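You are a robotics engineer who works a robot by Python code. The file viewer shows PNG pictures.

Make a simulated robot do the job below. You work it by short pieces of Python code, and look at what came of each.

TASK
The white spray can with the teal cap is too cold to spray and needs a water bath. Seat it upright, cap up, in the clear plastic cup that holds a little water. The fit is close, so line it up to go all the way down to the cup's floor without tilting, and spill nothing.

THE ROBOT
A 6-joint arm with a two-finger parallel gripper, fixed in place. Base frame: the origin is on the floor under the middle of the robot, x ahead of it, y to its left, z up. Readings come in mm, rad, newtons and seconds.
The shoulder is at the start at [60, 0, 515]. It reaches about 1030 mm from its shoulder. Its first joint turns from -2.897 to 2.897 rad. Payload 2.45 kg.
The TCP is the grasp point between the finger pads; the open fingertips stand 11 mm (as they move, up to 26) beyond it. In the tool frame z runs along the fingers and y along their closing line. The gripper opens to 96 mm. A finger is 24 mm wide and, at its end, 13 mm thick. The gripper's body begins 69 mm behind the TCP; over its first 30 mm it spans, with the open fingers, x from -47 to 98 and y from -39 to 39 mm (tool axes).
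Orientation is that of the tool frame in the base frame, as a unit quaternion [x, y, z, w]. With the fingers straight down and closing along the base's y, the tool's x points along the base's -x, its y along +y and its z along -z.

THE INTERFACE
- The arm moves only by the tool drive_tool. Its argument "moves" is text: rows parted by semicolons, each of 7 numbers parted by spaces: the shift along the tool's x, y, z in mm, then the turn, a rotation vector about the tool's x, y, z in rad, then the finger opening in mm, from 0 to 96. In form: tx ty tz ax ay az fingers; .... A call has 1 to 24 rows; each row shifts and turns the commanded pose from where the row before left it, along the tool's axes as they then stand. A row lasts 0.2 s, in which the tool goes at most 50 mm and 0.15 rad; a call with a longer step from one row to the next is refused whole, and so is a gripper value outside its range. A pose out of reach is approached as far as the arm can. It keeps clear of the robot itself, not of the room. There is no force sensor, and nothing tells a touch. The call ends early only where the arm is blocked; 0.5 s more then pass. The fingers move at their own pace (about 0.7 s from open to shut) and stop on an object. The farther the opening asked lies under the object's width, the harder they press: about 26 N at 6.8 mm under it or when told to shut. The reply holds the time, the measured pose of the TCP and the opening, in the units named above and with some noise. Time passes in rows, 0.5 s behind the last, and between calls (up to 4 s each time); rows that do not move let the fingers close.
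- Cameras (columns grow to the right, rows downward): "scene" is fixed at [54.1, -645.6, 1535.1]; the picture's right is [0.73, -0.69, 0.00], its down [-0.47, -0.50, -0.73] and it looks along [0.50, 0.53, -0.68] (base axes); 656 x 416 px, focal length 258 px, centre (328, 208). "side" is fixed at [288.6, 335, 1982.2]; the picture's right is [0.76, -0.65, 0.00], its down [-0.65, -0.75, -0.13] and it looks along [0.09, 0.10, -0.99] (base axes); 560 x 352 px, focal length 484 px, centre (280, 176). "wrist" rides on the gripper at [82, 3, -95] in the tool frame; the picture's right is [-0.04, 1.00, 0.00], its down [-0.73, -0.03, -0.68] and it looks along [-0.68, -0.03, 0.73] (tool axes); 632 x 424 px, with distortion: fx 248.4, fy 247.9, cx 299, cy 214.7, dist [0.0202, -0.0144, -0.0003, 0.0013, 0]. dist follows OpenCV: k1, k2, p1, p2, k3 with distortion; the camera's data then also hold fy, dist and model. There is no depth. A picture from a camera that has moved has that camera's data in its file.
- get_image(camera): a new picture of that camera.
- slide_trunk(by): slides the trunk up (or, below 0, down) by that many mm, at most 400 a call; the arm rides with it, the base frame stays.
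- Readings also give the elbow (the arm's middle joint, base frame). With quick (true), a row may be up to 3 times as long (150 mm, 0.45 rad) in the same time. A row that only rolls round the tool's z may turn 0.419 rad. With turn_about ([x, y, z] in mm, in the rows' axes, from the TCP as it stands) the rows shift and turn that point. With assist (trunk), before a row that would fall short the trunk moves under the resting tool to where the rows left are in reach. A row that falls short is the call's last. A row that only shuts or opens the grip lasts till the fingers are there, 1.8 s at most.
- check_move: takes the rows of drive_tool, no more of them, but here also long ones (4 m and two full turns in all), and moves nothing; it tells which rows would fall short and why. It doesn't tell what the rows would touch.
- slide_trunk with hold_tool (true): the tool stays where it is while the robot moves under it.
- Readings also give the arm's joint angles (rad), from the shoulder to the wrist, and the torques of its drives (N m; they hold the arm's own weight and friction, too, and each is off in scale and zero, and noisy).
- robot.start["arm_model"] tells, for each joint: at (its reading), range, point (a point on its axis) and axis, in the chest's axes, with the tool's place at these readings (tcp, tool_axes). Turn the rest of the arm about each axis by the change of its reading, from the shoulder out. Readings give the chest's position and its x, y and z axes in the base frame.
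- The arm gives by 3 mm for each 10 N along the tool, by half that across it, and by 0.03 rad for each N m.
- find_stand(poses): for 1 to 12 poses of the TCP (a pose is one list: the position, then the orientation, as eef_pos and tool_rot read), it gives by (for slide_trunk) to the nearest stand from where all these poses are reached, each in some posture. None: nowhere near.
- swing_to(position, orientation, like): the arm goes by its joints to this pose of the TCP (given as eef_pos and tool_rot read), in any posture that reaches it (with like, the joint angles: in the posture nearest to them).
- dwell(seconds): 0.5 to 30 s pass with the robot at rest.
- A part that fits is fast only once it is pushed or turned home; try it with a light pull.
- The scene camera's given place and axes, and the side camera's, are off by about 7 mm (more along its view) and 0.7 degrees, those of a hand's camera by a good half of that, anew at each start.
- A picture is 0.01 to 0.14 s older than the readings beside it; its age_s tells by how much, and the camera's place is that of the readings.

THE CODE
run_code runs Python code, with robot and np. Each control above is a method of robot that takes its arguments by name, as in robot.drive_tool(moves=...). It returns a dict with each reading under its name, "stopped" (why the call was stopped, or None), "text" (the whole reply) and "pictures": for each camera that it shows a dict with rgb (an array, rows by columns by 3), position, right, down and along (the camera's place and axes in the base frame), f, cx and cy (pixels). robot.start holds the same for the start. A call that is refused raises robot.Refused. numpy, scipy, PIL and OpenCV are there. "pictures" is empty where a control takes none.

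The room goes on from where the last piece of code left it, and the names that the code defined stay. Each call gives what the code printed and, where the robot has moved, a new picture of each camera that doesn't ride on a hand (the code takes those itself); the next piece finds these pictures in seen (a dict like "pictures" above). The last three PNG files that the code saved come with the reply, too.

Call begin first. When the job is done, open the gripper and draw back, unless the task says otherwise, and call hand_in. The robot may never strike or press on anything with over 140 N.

Request:
begin()

```text
The code runs in /workdir/runs/start0.
t: 0.0
eef_pos: [486.7, -55.3, 848.9]
tool_rot: [0.0, 1.0, 0.0, -0.001]
gripper_width: 96.0
joint angles: [0.129, 0.073, 0.0, 1.223, 0.0, 1.845, -0.129]
joint torques: [-0.49, -18.32, -1.41, -11.87, 0.17, -0.07, -0.02]
elbow: [130.9, -10.3, 927.0]
trunk travel left (down, up): [-50.0, 100.0]
chest position: [-0.3, -0.9, 515.5]
chest axes: [[1.0, 0.0, -0.0001], [0.0, 1.0, -0.0001], [0.0001, 0.0001, 1.0]]
at 0 s; pictures: scene, side
```

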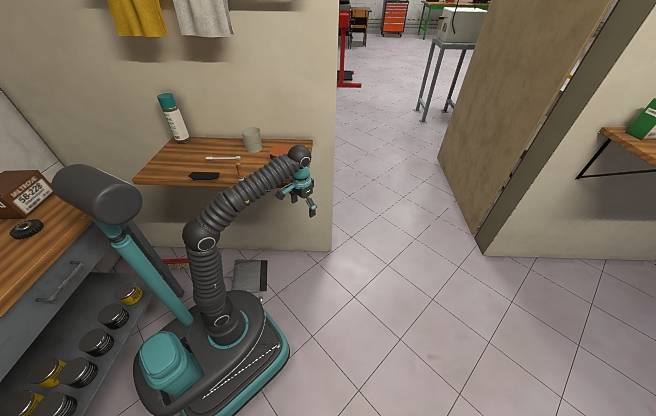

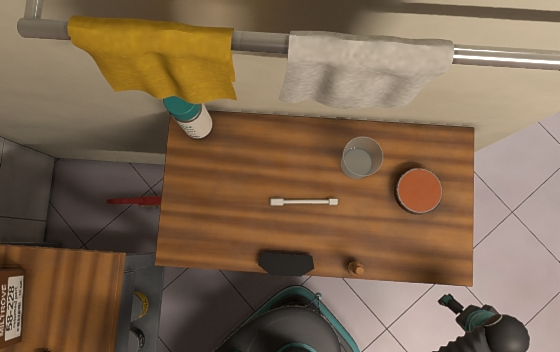

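```python
import numpy as np, cv2
from PIL import Image
s=robot.start
print({k:v for k,v in s.items() if k not in('pictures','text')})
for n,p in s['pictures'].items():
    print(n,{k:v for k,v in p.items() if k!='rgb'})
def save(name,rgb,box=None,k=3):
    im=Image.fromarray(rgb)
    if box: im=im.crop(box)
    im.resize((int(im.width*k),int(im.height*k)),Image.BICUBIC).save(name)
save('a.png',s['pictures']['scene']['rgb'],(110,60,350,240),5)
save('b.png',s['pictures']['side']['rgb'],(130,60,500,310),4)
w=robot.get_image(camera='wrist')
print({k:v for k,v in w['pictures']['wrist'].items() if k!='rgb'})
save('c.png',w['pictures']['wrist']['rgb'],None,2)
```

```text
{'stopped': None, 't': 0.0, 'eef_pos': [486.7, -55.3, 848.9], 'tool_rot': [0.0, 1.0, 0.0, -0.001], 'gripper_width': 96.0, 'joint angles': [0.129, 0.073, 0.0, 1.223, 0.0, 1.845, -0.129], 'joint torques': [-0.49, -18.32, -1.41, -11.87, 0.17, -0.07, -0.02], 'elbow': [130.9, -10.3, 927.0], 'trunk travel left (down, up)': [-50.0, 100.0], 'chest position': [-0.3, -0.9, 515.5], 'chest axes': [[1.0, 0.0, -0.0001], [0.0, 1.0, -0.0001], [0.0001, 0.0001, 1.0]], 'arm_model': {'at': [0.12863, 0.07383, 0.0, 1.22313, 0.0, 1.84446, -0.12863], 'range': [[-2.86234, 2.86234], [-1.46608, 2.05949], [0.0, 0.0], [0.03491, 2.56563], [-2.86234, 2.86234], [-2.00713, 2.00713], [-3.00197, 3.00197]], 'point': [[60.0, 0.0, -174.9], [60.0, 0.0, 0.1], [69.1, -1.2, 124.5], [130.0, -9.1, 412.0], [236.6, -22.9, 483.8], [485.9, -55.2, 554.4], [485.9, -55.2, 484.4]], 'axis': [[0.0001, 0.0001, -1.0], [0.1283, 0.9917, 0.0001], [0.0, 0.0, 0.0], [0.1283, 0.9917, 0.0001], [0.9548, -0.1236, 0.2704], [0.1284, 0.9917, 0.0], [0.0001, 0.0, -1.0]], 'slides': [False, False, False, False, False, False, False], 'tcp': [485.9, -55.2, 332.8], 'tool_axes': [[-1.0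, 0.0001, -0.0001], [0.0001, 1.0, 0.0], [0.0001, 0.0, -1.0]]}}
scene {'position': array([  54.1, -645.6, 1535.1]), 'right': array([ 0.7278, -0.6858,  0.    ]), 'down': array([-0.4672, -0.4958, -0.7321]), 'along': array([ 0.502 ,  0.5328, -0.6812]), 'f': 258.3, 'cx': 328.0, 'cy': 208.0, 'age_s': 0.03}
wrist {'position': array([402.5, -51.1, 941.3]), 'right': array([4.040e-02, 9.992e-01, 4.000e-04]), 'down': array([ 0.7339, -0.0298,  0.6786]), 'along': array([ 0.678 , -0.0271, -0.7346]), 'f': 248.4, 'cx': 299.0, 'cy': 214.7, 'fy': 247.9, 'dist': array([ 0.0202, -0.0144, -0.0003,  0.0013,  0.    ]), 'model': 'radial', 'age_s': 0.016}
side {'position': array([ 288.6,  335. , 1982.2]), 'right': array([ 0.7562, -0.6544,  0.    ]), 'down': array([-0.6486, -0.7495, -0.1328]), 'along': array([ 0.0869,  0.1004, -0.9911]), 'f': 483.6, 'cx': 280.0, 'cy': 176.0, 'age_s': 0.032}
{'position': array([402.5, -51.1, 941.3]), 'right': array([4.040e-02, 9.992e-01, 4.000e-04]), 'down': array([ 0.7339, -0.0298,  0.6786]), 'along': array([ 0.678 , -0.0271, -0.7346]), 'f': 248.4, 'cx': 299.0, 'cy': 214.7, 'fy': 247.9, 'dist': array([ 0.0202, -0.0144, -0.0003,  0.0013,  0.    ]), 'model': 'radial', 'age_s': 0.016}
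at 0 s; pictures: a.png, b.png, c.png
```

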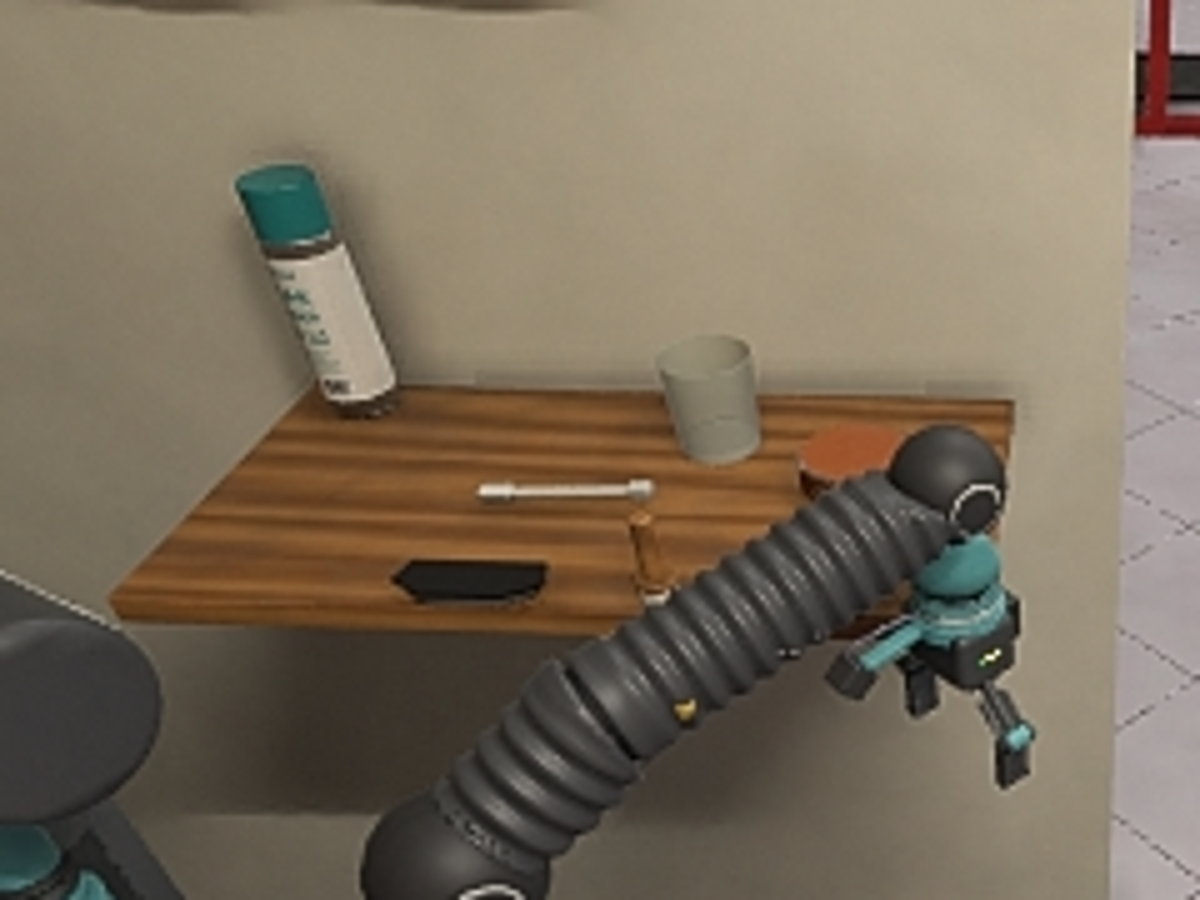

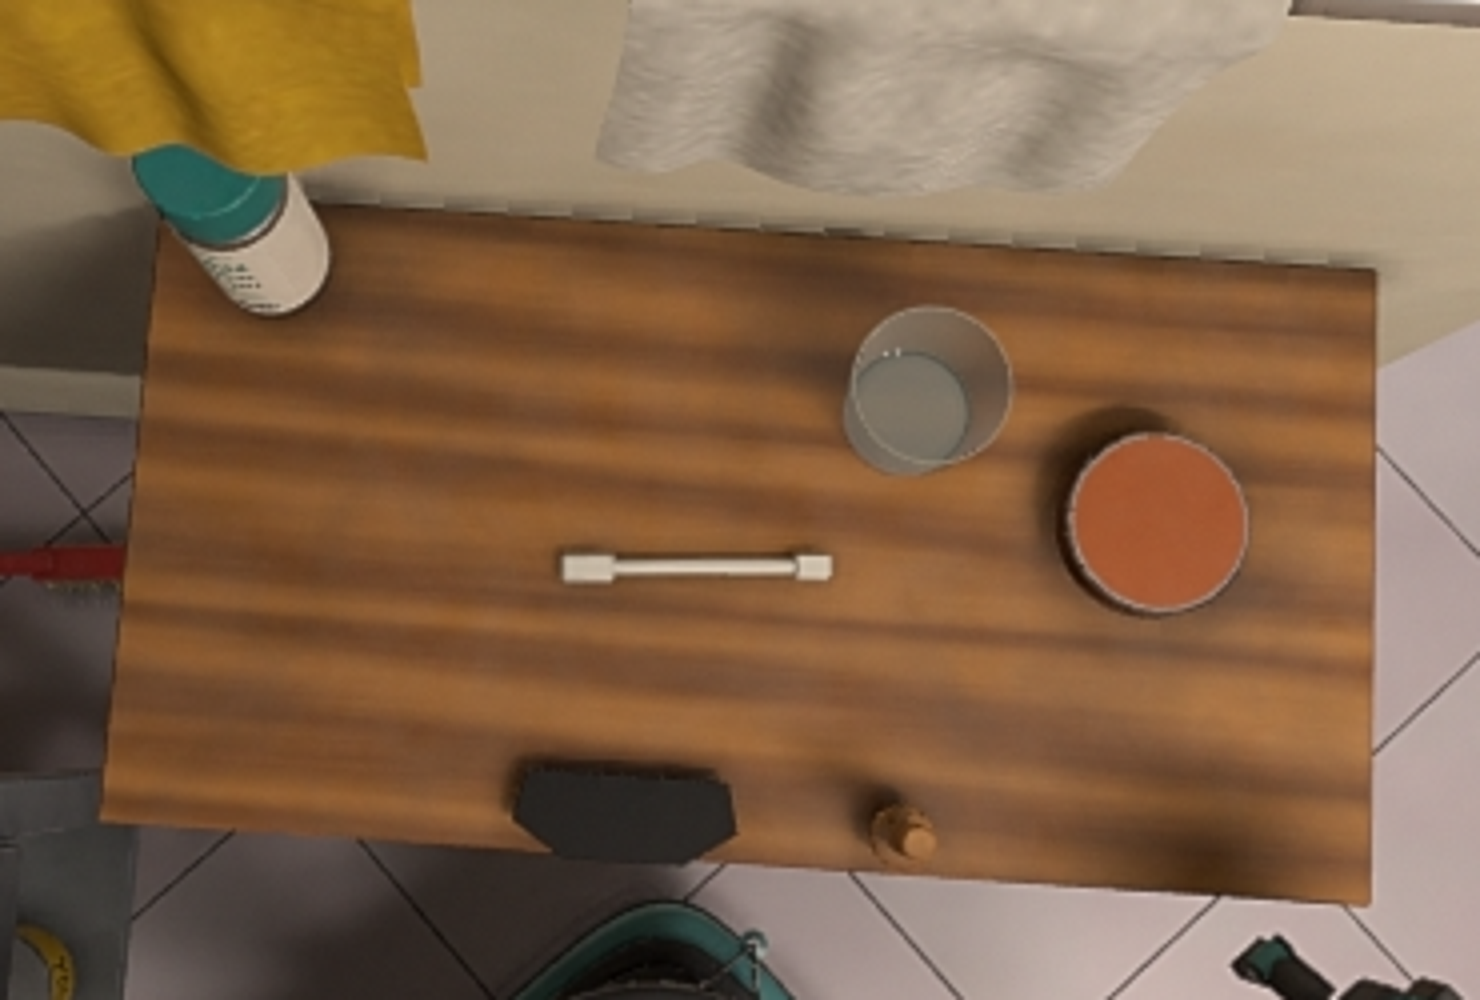

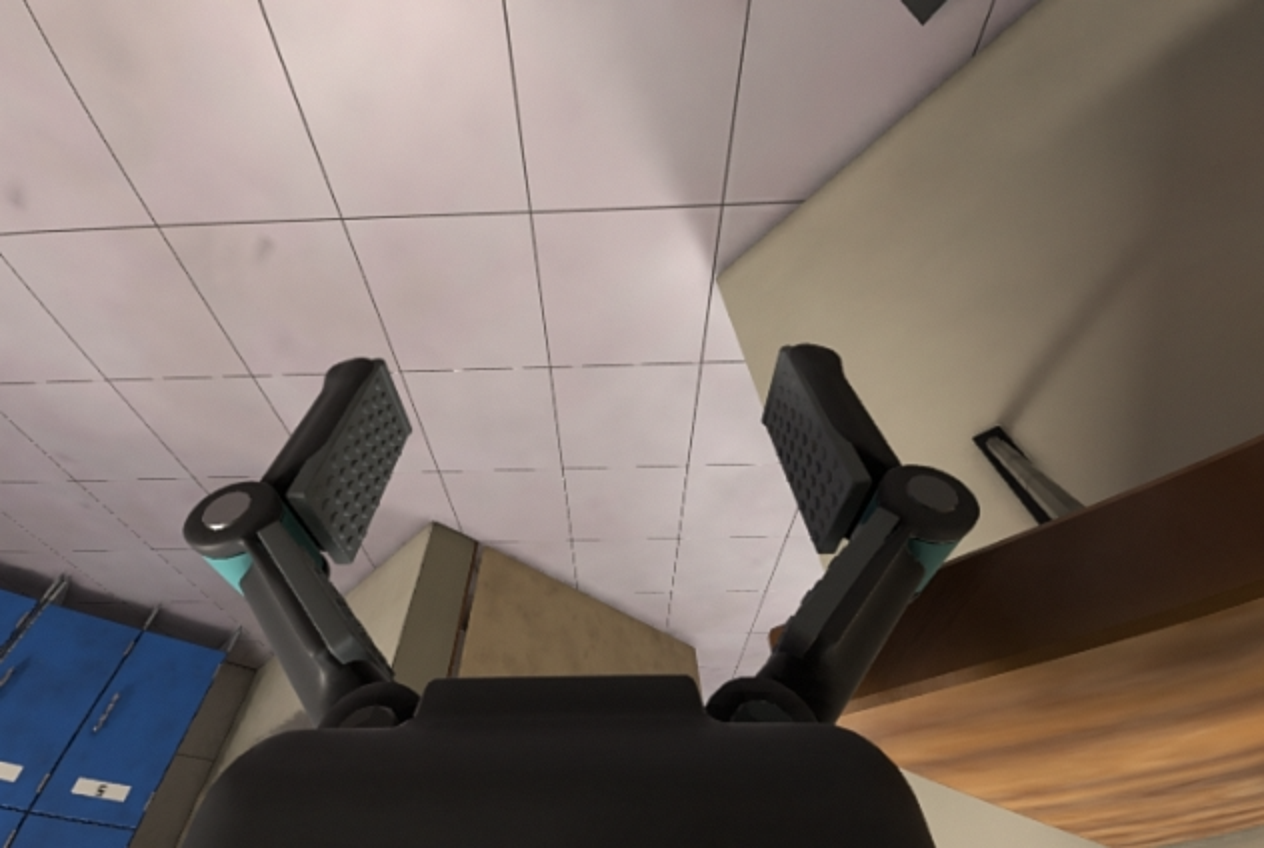

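```python
from scipy.spatial.transform import Rotation as Rot
def ray(p,u,v):
    if 'dist' in p:
        K=np.array([[p['f'],0,p['cx']],[0,p['fy'],p['cy']],[0,0,1]])
        x,y=cv2.undistortPoints(np.array([[[u,v]]],float),K,np.array(p['dist']))[0,0]
    else:
        x=(u-p['cx'])/p['f'];y=(v-p['cy'])/p['f']
    d=p['right']*x+p['down']*y+p['along']
    return np.array(p['position'],float),d/np.linalg.norm(d)
def tri(rs):
    A=np.zeros((3,3));b=np.zeros(3)
    for o,d in rs:
        M=np.eye(3)-np.outer(d,d);A+=M;b+=M@o
    X=np.linalg.solve(A,b)
    return X,[round(float(np.linalg.norm((np.eye(3)-np.outer(d,d))@(X-o))),1) for o,d in rs]
def onz(p,u,v,z):
    o,d=ray(p,u,v);return o+d*(z-o[2])/d[2]
def proj(p,X):
    X=np.atleast_2d(X)-p['position']
    x=X@p['right']/(X@p['along']);y=X@p['down']/(X@p['along'])
    if 'dist' in p:
        k1,k2,p1,p2,k3=p['dist'];r2=x*x+y*y;f=1+k1*r2+k2*r2**2+k3*r2**3
        x,y=x*f+2*p1*x*y+p2*(r2+2*x*x),y*f+p1*(r2+2*y*y)+2*p2*x*y
    return np.stack([p['cx']+p['f']*x,p['cy']+p.get('fy',p['f'])*y],1)
np.set_printoptions(precision=2,suppress=True)
sc=s['pictures']['scene'];sd=s['pictures']['side']
def T(a,b): return tri([ray(sc,a[0]/5+110,a[1]/5+60),ray(sd,b[0]/4+130,b[1]/4+60)])
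for n,a,b in [('cap top',(277,180),(195,168)),('rim',(705,357),(932,386)),('BR',(1013,402),(1378,270)),('FL',(110,597),(101,820)),('tin',(855,452),(1158,522)),('awl top',(641,518),(918,845)),('wrenchL',(480,491),(563,568)),('wrenchR',(655,488),(832,567)),('cupbase',(720,442),(903,415)),('canbase',(362,400),(272,262))]:
    print(n,*T(a,b))
for n,b in [('BL',(163,200)),('FR',(1368,905))]:
    print(n,onz(sd,b[0]/4+130,b[1]/4+60,850))
```

```text
cap top [ 317.56  639.52 1139.36] [4.9, 4.9]
rim [ 529.87  352.35 1011.24] [2.1, 2.1]
BR [784.8  239.61 918.95] [0.2, 0.2]
FL [ 54.35 470.7  930.9 ] [1.3, 1.3]
tin [585.93 219.59 951.63] [1.6, 1.6]
awl top [371.25 184.5  996.95] [1.9, 1.9]
wrenchL [328.76 410.91 936.05] [0.8, 0.8]
wrenchR [440.73 315.52 933.9 ] [2.0, 2.0]
cupbase [526.84 352.42 929.09] [1.8, 1.8]
canbase [317.52 645.35 934.57] [0.6, 0.6]
BL [293.94 742.89 850.  ]
FR [553.82 -31.12 850.  ]
at 0 s; pictures: none, as the robot has not moved
```

```python
print('yellow BR',*tri([ray(sc,167,36),ray(sd,237,100)]))
print('white BL',*tri([ray(sc,182,35),ray(sd,279,100)]))
for n,b in [('BL',(163,200)),('FR',(1368,905)),('BR',(1378,270)),('FL',(101,820))]:
    print(n,onz(sd,b[0]/4+130,b[1]/4+60,925))
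am=s['arm_model']
def fk(q,chest=np.array([0,0,615.])):
    R=np.eye(3);t=np.zeros(3);pts=[]
    for i in range(7):
        a=np.array(am['axis'][i]);p=np.array(am['point'][i])
        pts.append(R@p+t+chest)
        if np.linalg.norm(a)<.5: continue
        Ri=Rot.from_rotvec(a/np.linalg.norm(a)*(q[i]-am['at'][i])).as_matrix()
        t=t+R@(p-Ri@p);R=R@Ri
    return R@np.array(am['tcp'])+t+chest,R@np.array(am['tool_axes']).T,pts
from scipy.optimize import least_squares
def ik(P,R,q0,chest=np.array([0,0,615.])):
    idx=[0,1,3,4,5,6]
    def f(x):
        q=np.zeros(7);q[idx]=x;p,r,_=fk(q,chest)
        return np.r_[(p-P)/200,Rot.from_matrix(r.T@R).as_rotvec()]
    o=least_squares(f,np.array(q0)[idx]);q=np.zeros(7);q[idx]=o.x
    return q,o.cost
def ori(yaw,pitch):
    y,p=np.radians([yaw,pitch])
    z=np.array([np.cos(y)*np.cos(p),np.sin(y)*np.cos(p),-np.sin(p)])
    x=np.array([np.cos(y)*np.sin(p),np.sin(y)*np.sin(p),np.cos(p)])
    return np.stack([x,np.cross(z,x),z],1)
for P,y,p in [((317,643,1055),46,15),((317,643,1055),50,10),((270,595,1055),46,15),((270,595,1170),46,15),((400,480,1170),33,15),((528,352,1170),20,15),((528,352,1055),20,15),((528,352,1170),25,15),((480,100,1170),-10,15),((480,100,1170),-10,35)]:
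    for q0 in ([-.8,.2,0,1,.7,.6,2.5],[-.8,.2,0,1,-.7,.6,-2.5]):
        q,c=ik(np.array(P,float),ori(y,p),q0)
        print(P,y,p,q,round(c,6),fk(q)[2][3],fk(q)[2][5])
```

```text
yellow BR [ 371.12  510.59 1361.51] [4.9, 4.9]
white BL [ 411.21  473.93 1364.24] [3.4, 3.4]
BL [293.58 715.87 925.  ]
FR [536.25  -6.87 925.  ]
BR [781.73 240.26 925.  ]
FL [ 51.73 471.66 925.  ]
(317, 643, 1055) 46 15 [-1.35  0.21  0.    1.2  -0.92  0.69  4.09] 0.0 [  87.58  124.77 1012.99] [ 168.3   489.03 1112.34]
(317, 643, 1055) 46 15 [-1.35  0.21  0.    1.2  -0.92  0.69 -2.19] 0.0 [  87.58  124.77 1012.99] [ 168.3   489.03 1112.34]
(317, 643, 1055) 50 10 [-1.33  0.17  0.    1.3  -1.04  0.53  4.2 ] 0.0 [  86.46  108.11 1017.91] [ 176.72  475.83 1093.47]
(317, 643, 1055) 50 10 [-1.33  0.17  0.    1.3  -1.04  0.53 -2.08] 0.0 [  86.46  108.11 1017.91] [ 176.72  475.83 1093.47]
(270, 595, 1055) 46 15 [-1.43  0.07  0.    1.38 -1.02  0.73  4.21] 0.0 [  69.39   68.   1027.33] [ 121.3   441.03 1112.34]
(270, 595, 1055) 46 15 [-1.43  0.07  0.    1.38 -1.02  0.73 -2.07] 0.0 [  69.39   68.   1027.33] [ 121.3   441.03 1112.34]
(270, 595, 1170) 46 15 [-1.43  0.2   0.    0.89 -0.77  0.96  3.83] 0.0 [  76.9   122.02 1014.44] [ 121.3   441.03 1227.34]
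(270, 595, 1170) 46 15 [-1.43  0.2   0.    0.89 -0.77  0.96 -2.45] 0.0 [  76.9   122.02 1014.44] [ 121.3   441.03 1227.34]
(400, 480, 1170) 33 15 [-1.15  0.06  0.    1.07 -0.74  0.9   3.83] 0.0 [  86.96   61.18 1027.62] [ 220.48  363.42 1227.34]
(400, 480, 1170) 33 15 [-1.15  0.06  0.    1.07 -0.74  0.9  -2.46] 0.0 [  86.96   61.18 1027.62] [ 220.48  363.42 1227.34]
(528, 352, 1170) 20 15 [-0.81  0.03  0.    1.1  -0.62  0.83  3.72] 0.0 [  97.6    39.32 1029.45] [ 326.86  278.79 1227.34]
(528, 352, 1170) 20 15 [-0.81  0.03  0.    1.1  -0.62  0.83 -2.56] 0.0 [  97.6    39.32 1029.45] [ 326.86  278.79 1227.34]
(528, 352, 1055) 20 15 [-0.81 -0.08  0.    1.54 -0.89  0.58  4.07] 0.0 [  65.57    5.86 1032.93] [ 326.85  278.8  1112.34]
(528, 352, 1055) 20 15 [-0.81 -0.08  0.    1.54 -0.89  0.58 -2.21] 0.0 [  65.57    5.86 1032.93] [ 326.85  278.8  1112.34]
(528, 352, 1170) 25 15 [-0.76  0.02  0.    1.12 -0.46  0.76  3.58] 0.0 [  93.77   32.27 1030.38] [ 334.    261.54 1227.35]
(528, 352, 1170) 25 15 [-0.76  0.02  0.    1.12 -0.46  0.76 -2.71] 0.0 [  93.77   32.27 1030.38] [ 334.    261.54 1227.35]
(480, 100, 1170) -10 15 [-0.58 -0.29  0.    1.41 -0.89  1.02  3.95] 0.0 [  -6.03  -43.3  1025.48] [ 269.2   137.18 1227.34]
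(480, 100, 1170) -10 15 [-0.58 -0.29  0.    1.41 -0.89  1.02 -2.33] 0.0 [  -6.03  -43.3  1025.48] [ 269.2   137.18 1227.34]
(480, 100, 1170) -10 35 [-0.5  -0.11  0.    1.03 -0.54  1.41  3.67] 0.0 [  54.     -3.28 1032.95] [ 301.23  131.53 1297.1 ]
(480, 100, 1170) -10 35 [-0.5  -0.11  0.    1.03 -0.54  1.41 -2.61] 0.0 [  54.     -3.28 1032.95] [ 301.23  131.53 1297.1 ]
at 0 s; pictures: none, as the robot has not moved
```

```python
state={'last':s,'grip':96}
def pose(r=None):
    r=r or state['last']
    return np.array(r['eef_pos'],float),Rot.from_quat(r['tool_rot']).as_matrix()
def rows_to(P0,R0,P1,R1,g,step=25,astep=0.08,ease=True):
    rv=Rot.from_matrix(R0.T@R1).as_rotvec()
    n=int(max(1,np.ceil(np.linalg.norm(P1-P0)/step),np.ceil(np.linalg.norm(rv)/astep)))
    if ease and n>2:
        w=np.r_[.35,.7,np.ones(n-2),.7,.35]
    else: w=np.ones(n)
    fr=np.cumsum(w)/w.sum()
    rows=[];P,R=P0,R0
    for f in fr:
        Pn=P0+(P1-P0)*f;Rn=R0@Rot.from_rotvec(rv*f).as_matrix()
        rows.append(np.r_[R.T@(Pn-P),Rot.from_matrix(R.T@Rn).as_rotvec(),g]);P,R=Pn,Rn
    return rows
def fmt(rows): return '; '.join(' '.join('%.5f'%v for v in r) for r in rows)
def show(r):
    P,R=pose(r);z=R[:,2]
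    print('t',r['t'],'P',P,'yaw %.2f pitch %.2f roll %.2f'%(np.degrees(np.arctan2(z[1],z[0])),-np.degrees(np.arcsin(z[2])),np.degrees(np.arcsin(R[2,1]))),'w',r['gripper_width'],'q',r['joint angles'],'tq',r['joint torques'],'stop',r['stopped'])
def drive(rows):
    for i in range(0,len(rows),24):
        r=robot.drive_tool(moves=fmt(rows[i:i+24]));state['last']=r
        if r['stopped']: print(r['text']);break
    show(r);return r
def go(P1,R1=None,g=None,step=25,astep=0.08,check=False):
    P0,R0=pose()
    if R1 is None:R1=R0
    if g is not None: state['grip']=g
    rows=rows_to(P0,R0,np.array(P1,float),R1,state['grip'],step,astep)
    if check:
        print(robot.check_move(moves=fmt(rows[:24]))['text']);return
    return drive(rows)
r=go([440,-100,1000])
print(r['text'])
r=robot.slide_trunk(by=100);state['last']=r;show(r);print(r['text'])
```

```text
t 1.2 P [467.  -72.4 905.2] yaw 0.00 pitch 89.66 roll 0.00 w 96.0 q [0.175, 0.105, 0.0, 1.019, 0.002, 2.014, -0.175] tq [-0.91, -17.61, -1.39, -10.87, 0.08, -0.05, 0.01] stop None
t: 1.2
eef_pos: [467.0, -72.4, 905.2]
tool_rot: [0.0, 1.0, 0.0, 0.003]
gripper_width: 96.0
joint angles: [0.175, 0.105, 0.0, 1.019, 0.002, 2.014, -0.175]
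joint torques: [-0.91, -17.61, -1.39, -10.87, 0.08, -0.05, 0.01]
elbow: [138.9, -15.2, 925.3]
out of reach, approached as far as the arm can: row 4 (row 4: joint 5 at its end (1 is at the shoulder); short by 8.0 mm and 0.0 rad)
joints allow a turn about the tool's z of: [3.142, -2.793]
trunk travel left (down, up): [-50.0, 100.0]
chest position: [-0.3, -0.9, 515.5]
chest axes: [[1.0, 0.0, -0.0001], [0.0, 1.0, -0.0001], [0.0001, 0.0001, 1.0]]
t 2.9 P [ 466.8  -72.4 1003. ] yaw -18.43 pitch 89.64 roll -0.11 w 96.0 q [0.176, 0.105, 0.0, 1.023, 0.002, 2.011, -0.176] tq [-0.39, -17.62, -1.44, -11.29, 0.19, -0.01, -0.02] stop None
t: 2.9
eef_pos: [466.8, -72.4, 1003.0]
tool_rot: [0.0, 1.0, -0.001, 0.003]
gripper_width: 96.0
joint angles: [0.176, 0.105, 0.0, 1.023, 0.002, 2.011, -0.176]
joint torques: [-0.39, -17.62, -1.44, -11.29, 0.19, -0.01, -0.02]
elbow: [141.5, -14.7, 1028.6]
trunk travel left (down, up): [-150.0, 0.0]
chest position: [0.7, -0.4, 616.4]
chest axes: [[1.0, 0.0, 0.0], [0.0, 1.0, -0.0001], [0.0, 0.0001, 1.0]]
at 3 s; pictures: scene, side
```

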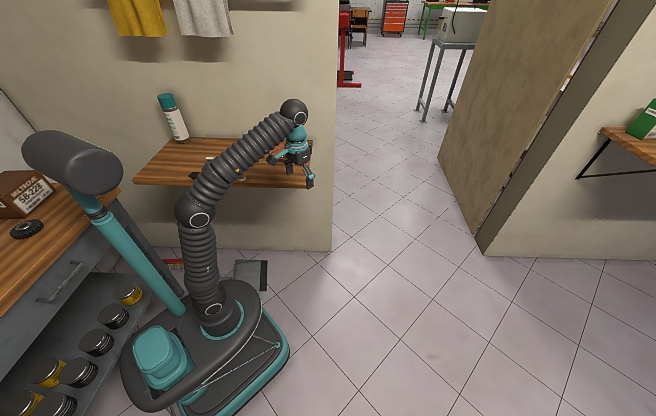

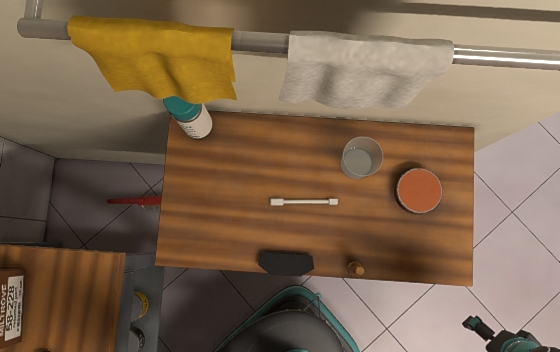

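```python
def jrows(qs,g,dmax=25,amax=0.1):
    out=[];P,R=fk(qs[0])[:2];tr=[]
    for qa,qb in zip(qs[:-1],qs[1:]):
        Pa,Ra,_=fk(qa);Pb,Rb,_=fk(qb)
        n=int(np.ceil(max(np.abs(qb-qa).max()/amax*1.2,np.linalg.norm(Pb-Pa)/dmax)))
        for k in range(1,n+1):
            Pn,Rn,_=fk(qa+(qb-qa)*k/n)
            out.append(np.r_[R.T@(Pn-P),Rot.from_matrix(R.T@Rn).as_rotvec(),g]);P,R=Pn,Rn;tr.append(Pn)
    return out,np.array(tr)
q0=np.array(state['last']['joint angles'])
q2,c=ik(np.array([520,-60,1170.]),ori(-25,35),[0,0,0,1,-.5,1.4,-2.6]);print(q2,c)
q1=q2.copy();q1[6]=-0.8
rows,tr=jrows([q0,q1,q2],96)
print(len(rows),tr[::3],np.abs(np.array(rows)).max(0))
print(robot.check_move(moves=fmt(rows[:24]))['text'])
```

```text
[-0.06 -0.06  0.    0.98 -0.41  1.34 -2.74] 1.337557647452814e-29
33 [[ 476.8   -72.31 1014.01]
 [ 501.72  -71.77 1058.16]
 [ 517.38  -66.86 1120.45]
 [ 519.98  -60.01 1169.98]
 [ 519.99  -60.01 1169.99]
 [ 519.99  -60.01 1169.99]
 [ 519.99  -60.01 1169.99]
 [ 519.99  -60.01 1170.  ]
 [ 519.99  -60.01 1170.  ]
 [ 520.    -60.01 1170.  ]
 [ 520.    -60.   1170.  ]] [11.75 14.93 17.71  0.09  0.09  0.09 96.  ]
every row is in reach
at 3 s; pictures: scene, side
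```

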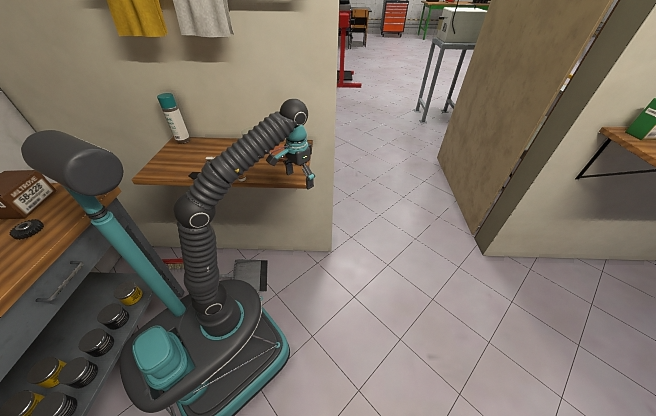

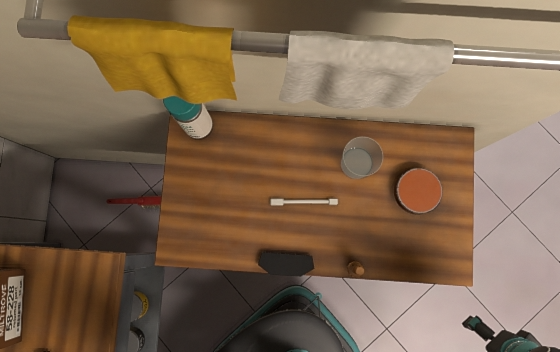

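```python
r=drive(rows)
views=[]
def snap(tag,name=None,k=2,box=None):
    r=robot.get_image(camera='wrist');p=r['pictures']['wrist']
    v=dict(tag=tag,p=p,r={k_:v_ for k_,v_ in r.items() if k_!='pictures'})
    views.append(v)
    if name: save(name,p['rgb'],box,k)
    print('view',len(views)-1,tag,p['position'],r.get('eef_pos'))
    return v
r=go([470,250,1130],ori(20,15))
v=snap('cup far','a.png')
print(v['r'])
```

```text
t 10.4 P [ 518.6  -58.6 1172. ] yaw -25.12 pitch 34.96 roll 0.10 w 96.0 q [-0.061, -0.061, 0.0, 0.977, -0.415, 1.347, -2.742] tq [-0.73, -11.67, -1.32, -10.7, -0.37, -1.3, -0.02] stop None
t 13.8 P [ 470.3  250.4 1128.6] yaw 19.88 pitch 14.94 roll 0.02 w 96.0 q [-0.698, -0.284, 0.0, 1.531, -0.557, 0.679, -2.597] tq [0.1, -7.83, -1.41, -12.95, -0.3, -1.56, -0.07] stop None
view 0 cup far [ 403.7  222.2 1234.3] None
{'stopped': None, 'text': 'taken', 'taken': ''}
at 14 s; pictures: scene, side, a.png
```

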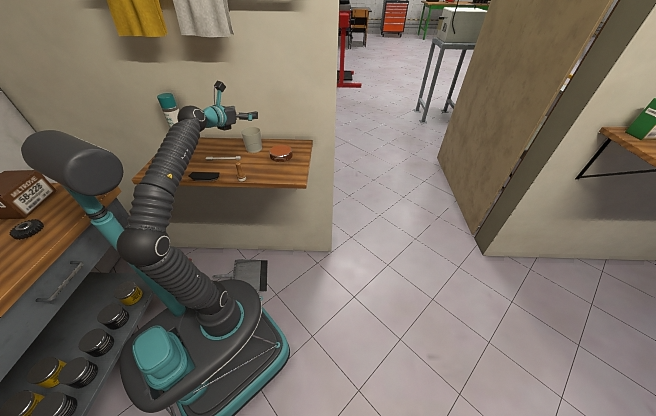

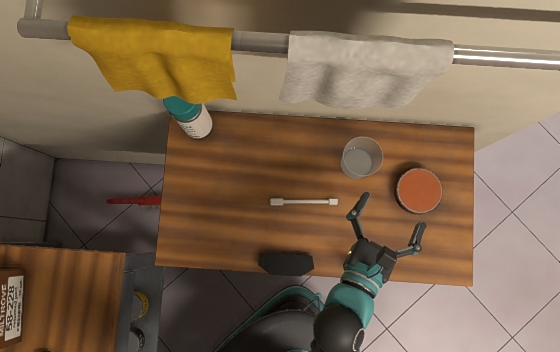

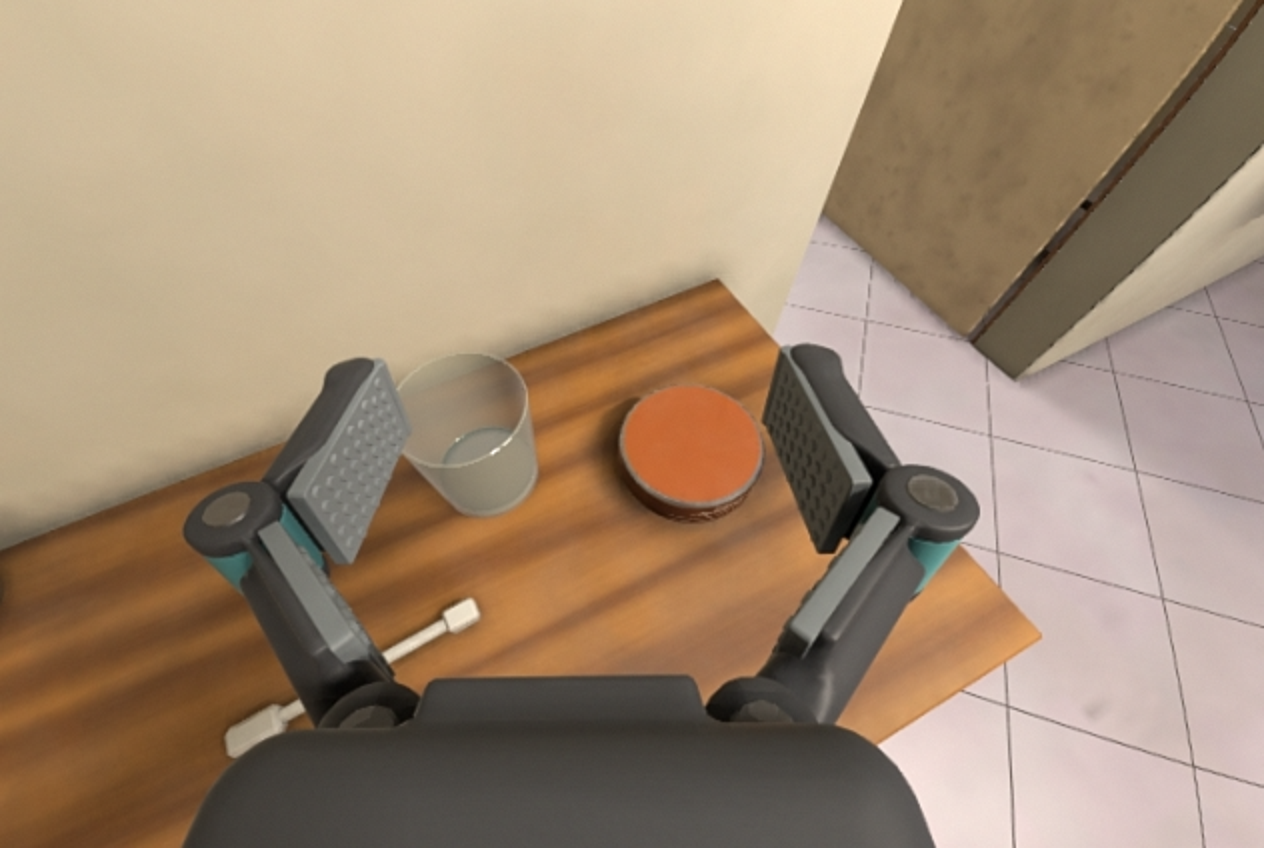

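```python
views[0]['tool']=pose()
def snap(tag,name=None,k=2,box=None):
    r=robot.get_image(camera='wrist');p=r['pictures']['wrist']
    v=dict(tag=tag,p=p,tool=pose())
    views.append(v)
    if name: save(name,p['rgb'],box,k)
    print('view',len(views)-1,tag,p['position'])
    return v
def still(t=0.5):
    r=robot.dwell(seconds=t);state['last']=r;return r
go([528,352,1160],ori(20,15));still();snap('cup 1160')
go([528,352,1110],ori(20,15));still();snap('cup 1110','a.png')
go([528,352,1070],ori(20,15));still();snap('cup 1070','b.png')
go([490,338,1075],ori(20,15));still();snap('cup back','c.png')
```

```text
t 15.6 P [ 527.2  351.1 1161. ] yaw 20.06 pitch 15.02 roll -0.01 w 96.0 q [-0.806, 0.017, 0.0, 1.15, -0.635, 0.801, -2.541] tq [-0.34, -17.59, -1.37, -12.38, -0.52, -1.49, 0.02] stop None
view 1 cup 1160 [ 462.1  323.4 1265. ]
t 17.4 P [ 528.4  352.6 1110.8] yaw 20.04 pitch 14.93 roll 0.00 w 96.0 q [-0.806, -0.037, 0.0, 1.354, -0.742, 0.682, -2.396] tq [-0.61, -15.86, -1.38, -13.75, -0.38, -1.19, -0.1] stop None
view 2 cup 1110 [ 463.2  325.5 1215.3]
t 18.8 P [ 527.8  350.7 1068.4] yaw 19.97 pitch 14.92 roll -0.07 w 96.0 q [-0.806, -0.07, 0.0, 1.503, -0.852, 0.604, -2.26] tq [-0.18, -15.61, -1.34, -14.04, -0.47, -1.03, -0.05] stop None
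view 3 cup 1070 [ 462.7  324.  1173.4]
t 20.2 P [ 490.7  338.  1074.1] yaw 20.29 pitch 14.87 roll 0.06 w 96.0 q [-0.853, -0.152, 0.0, 1.567, -0.876, 0.646, -2.239] tq [-0.62, -12.53, -1.28, -14.33, -0.52, -1.0, -0.06] stop None
view 4 cup back [ 424.4  311.  1179.3]
at 21 s; pictures: scene, side, a.png, b.png, c.png
```

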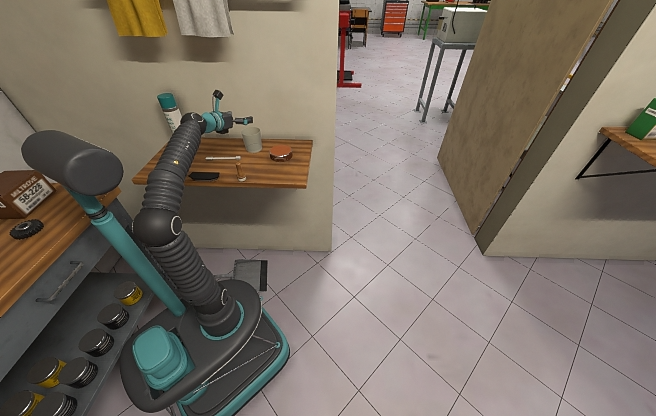

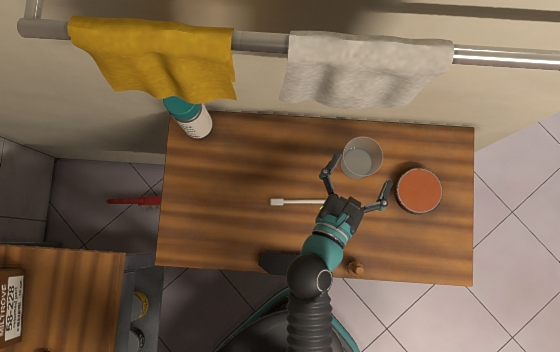

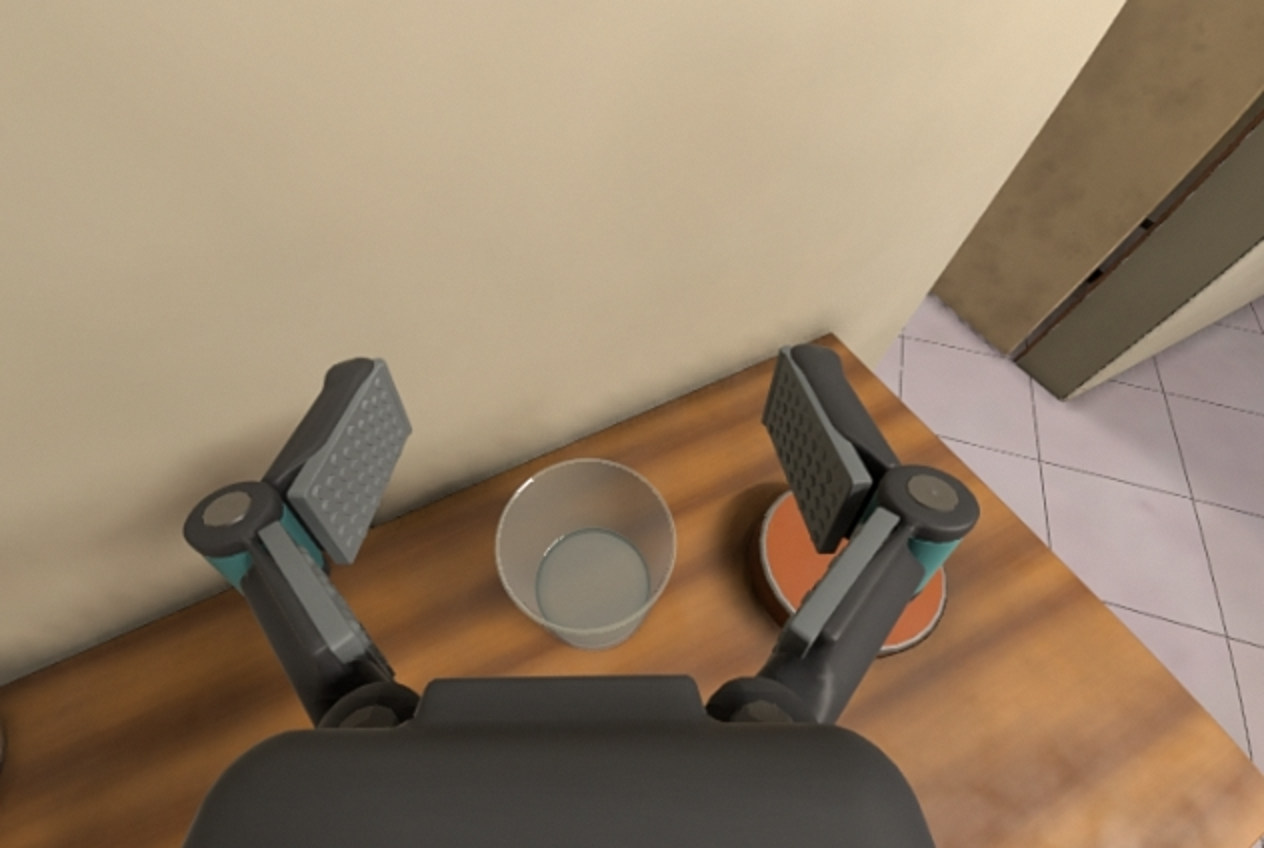

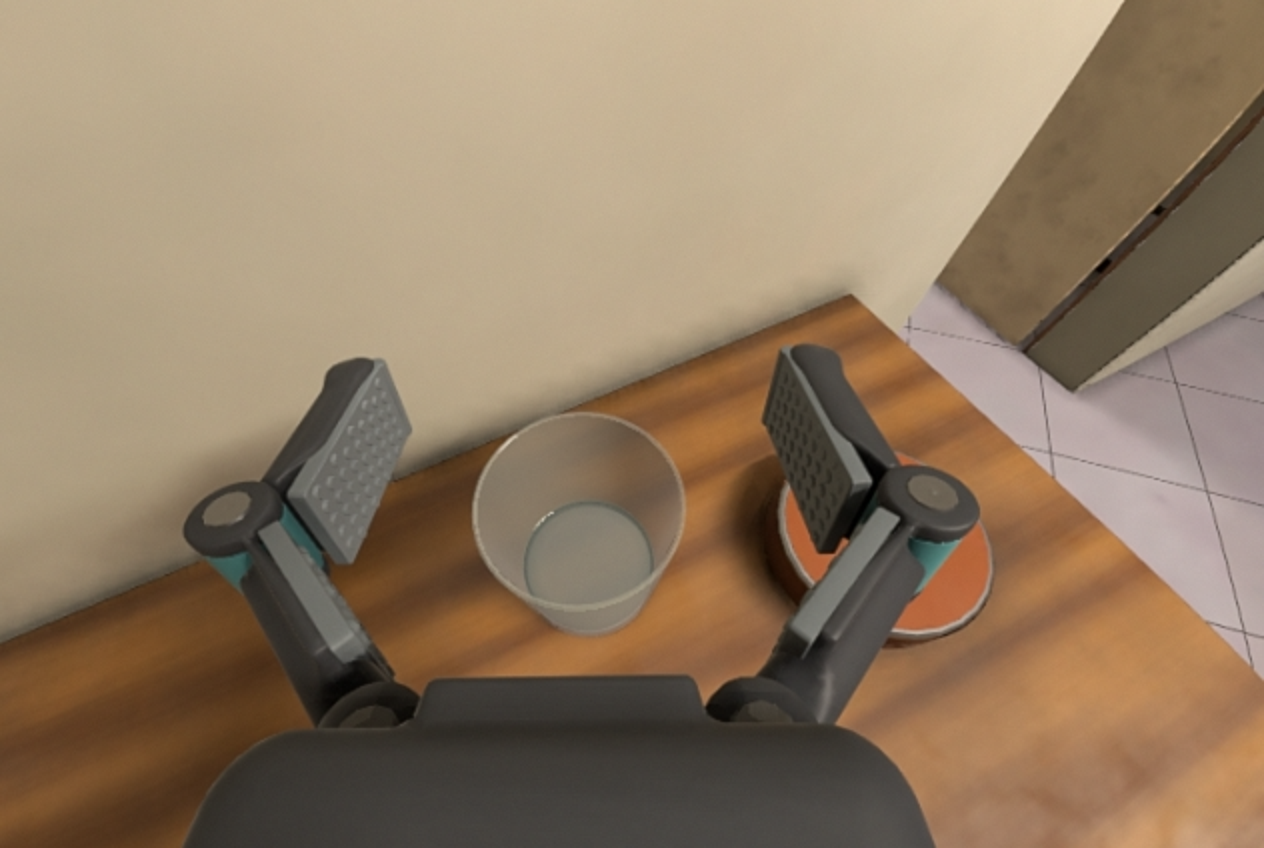

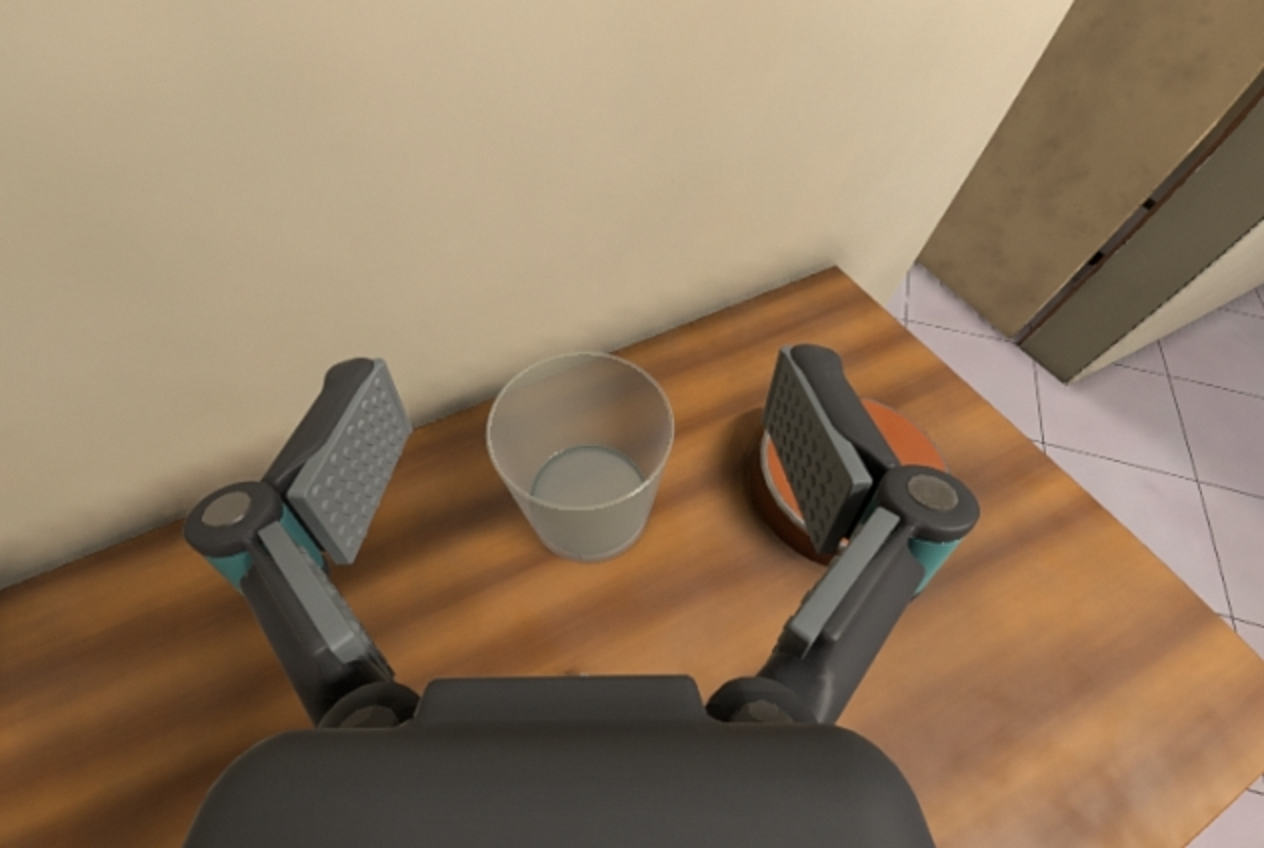

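```python
go([495,350,1100],ori(-15,15));still();snap('cup yaw-15','a.png')
go([500,340,1110],ori(10,45));still();snap('cup pitch45','b.png')
Rr=ori(15,50)@Rot.from_rotvec([0,0,1.2]).as_matrix()
go([500,330,1120],Rr,astep=0.12);still();snap('cup roll','c.png')
```

```text
t 23.1 P [ 494.2  350.6 1099.6] yaw -15.04 pitch 15.21 roll 0.28 w 96.0 q [-1.059, 0.159, 0.0, 1.148, -1.248, 1.41, -1.899] tq [-0.8, -22.07, -1.34, -12.64, -1.35, -0.48, 0.02] stop None
view 5 cup yaw-15 [ 425.5  366.6 1204.5]
t 26.2 P [ 500.6  340.3 1113. ] yaw 9.81 pitch 44.54 roll 0.01 w 96.0 q [-0.833, 0.232, 0.0, 0.716, -0.456, 1.522, -2.618] tq [-0.32, -21.93, -1.23, -10.71, -0.49, -1.11, 0.03] stop None
view 6 cup pitch45 [ 490.6  336.6 1237.6]
t 29.3 P [ 499.3  329.7 1118.1] yaw 15.24 pitch 50.43 roll -36.36 w 96.0 q [-0.766, 0.323, 0.0, 0.492, -0.312, 1.695, -1.585] tq [-0.19, -23.47, -1.31, -9.66, -0.11, -0.98, -0.01] stop None
view 7 cup roll [ 482.2  244.8 1209.8]
at 30 s; pictures: scene, side, a.png, b.png, c.png
```

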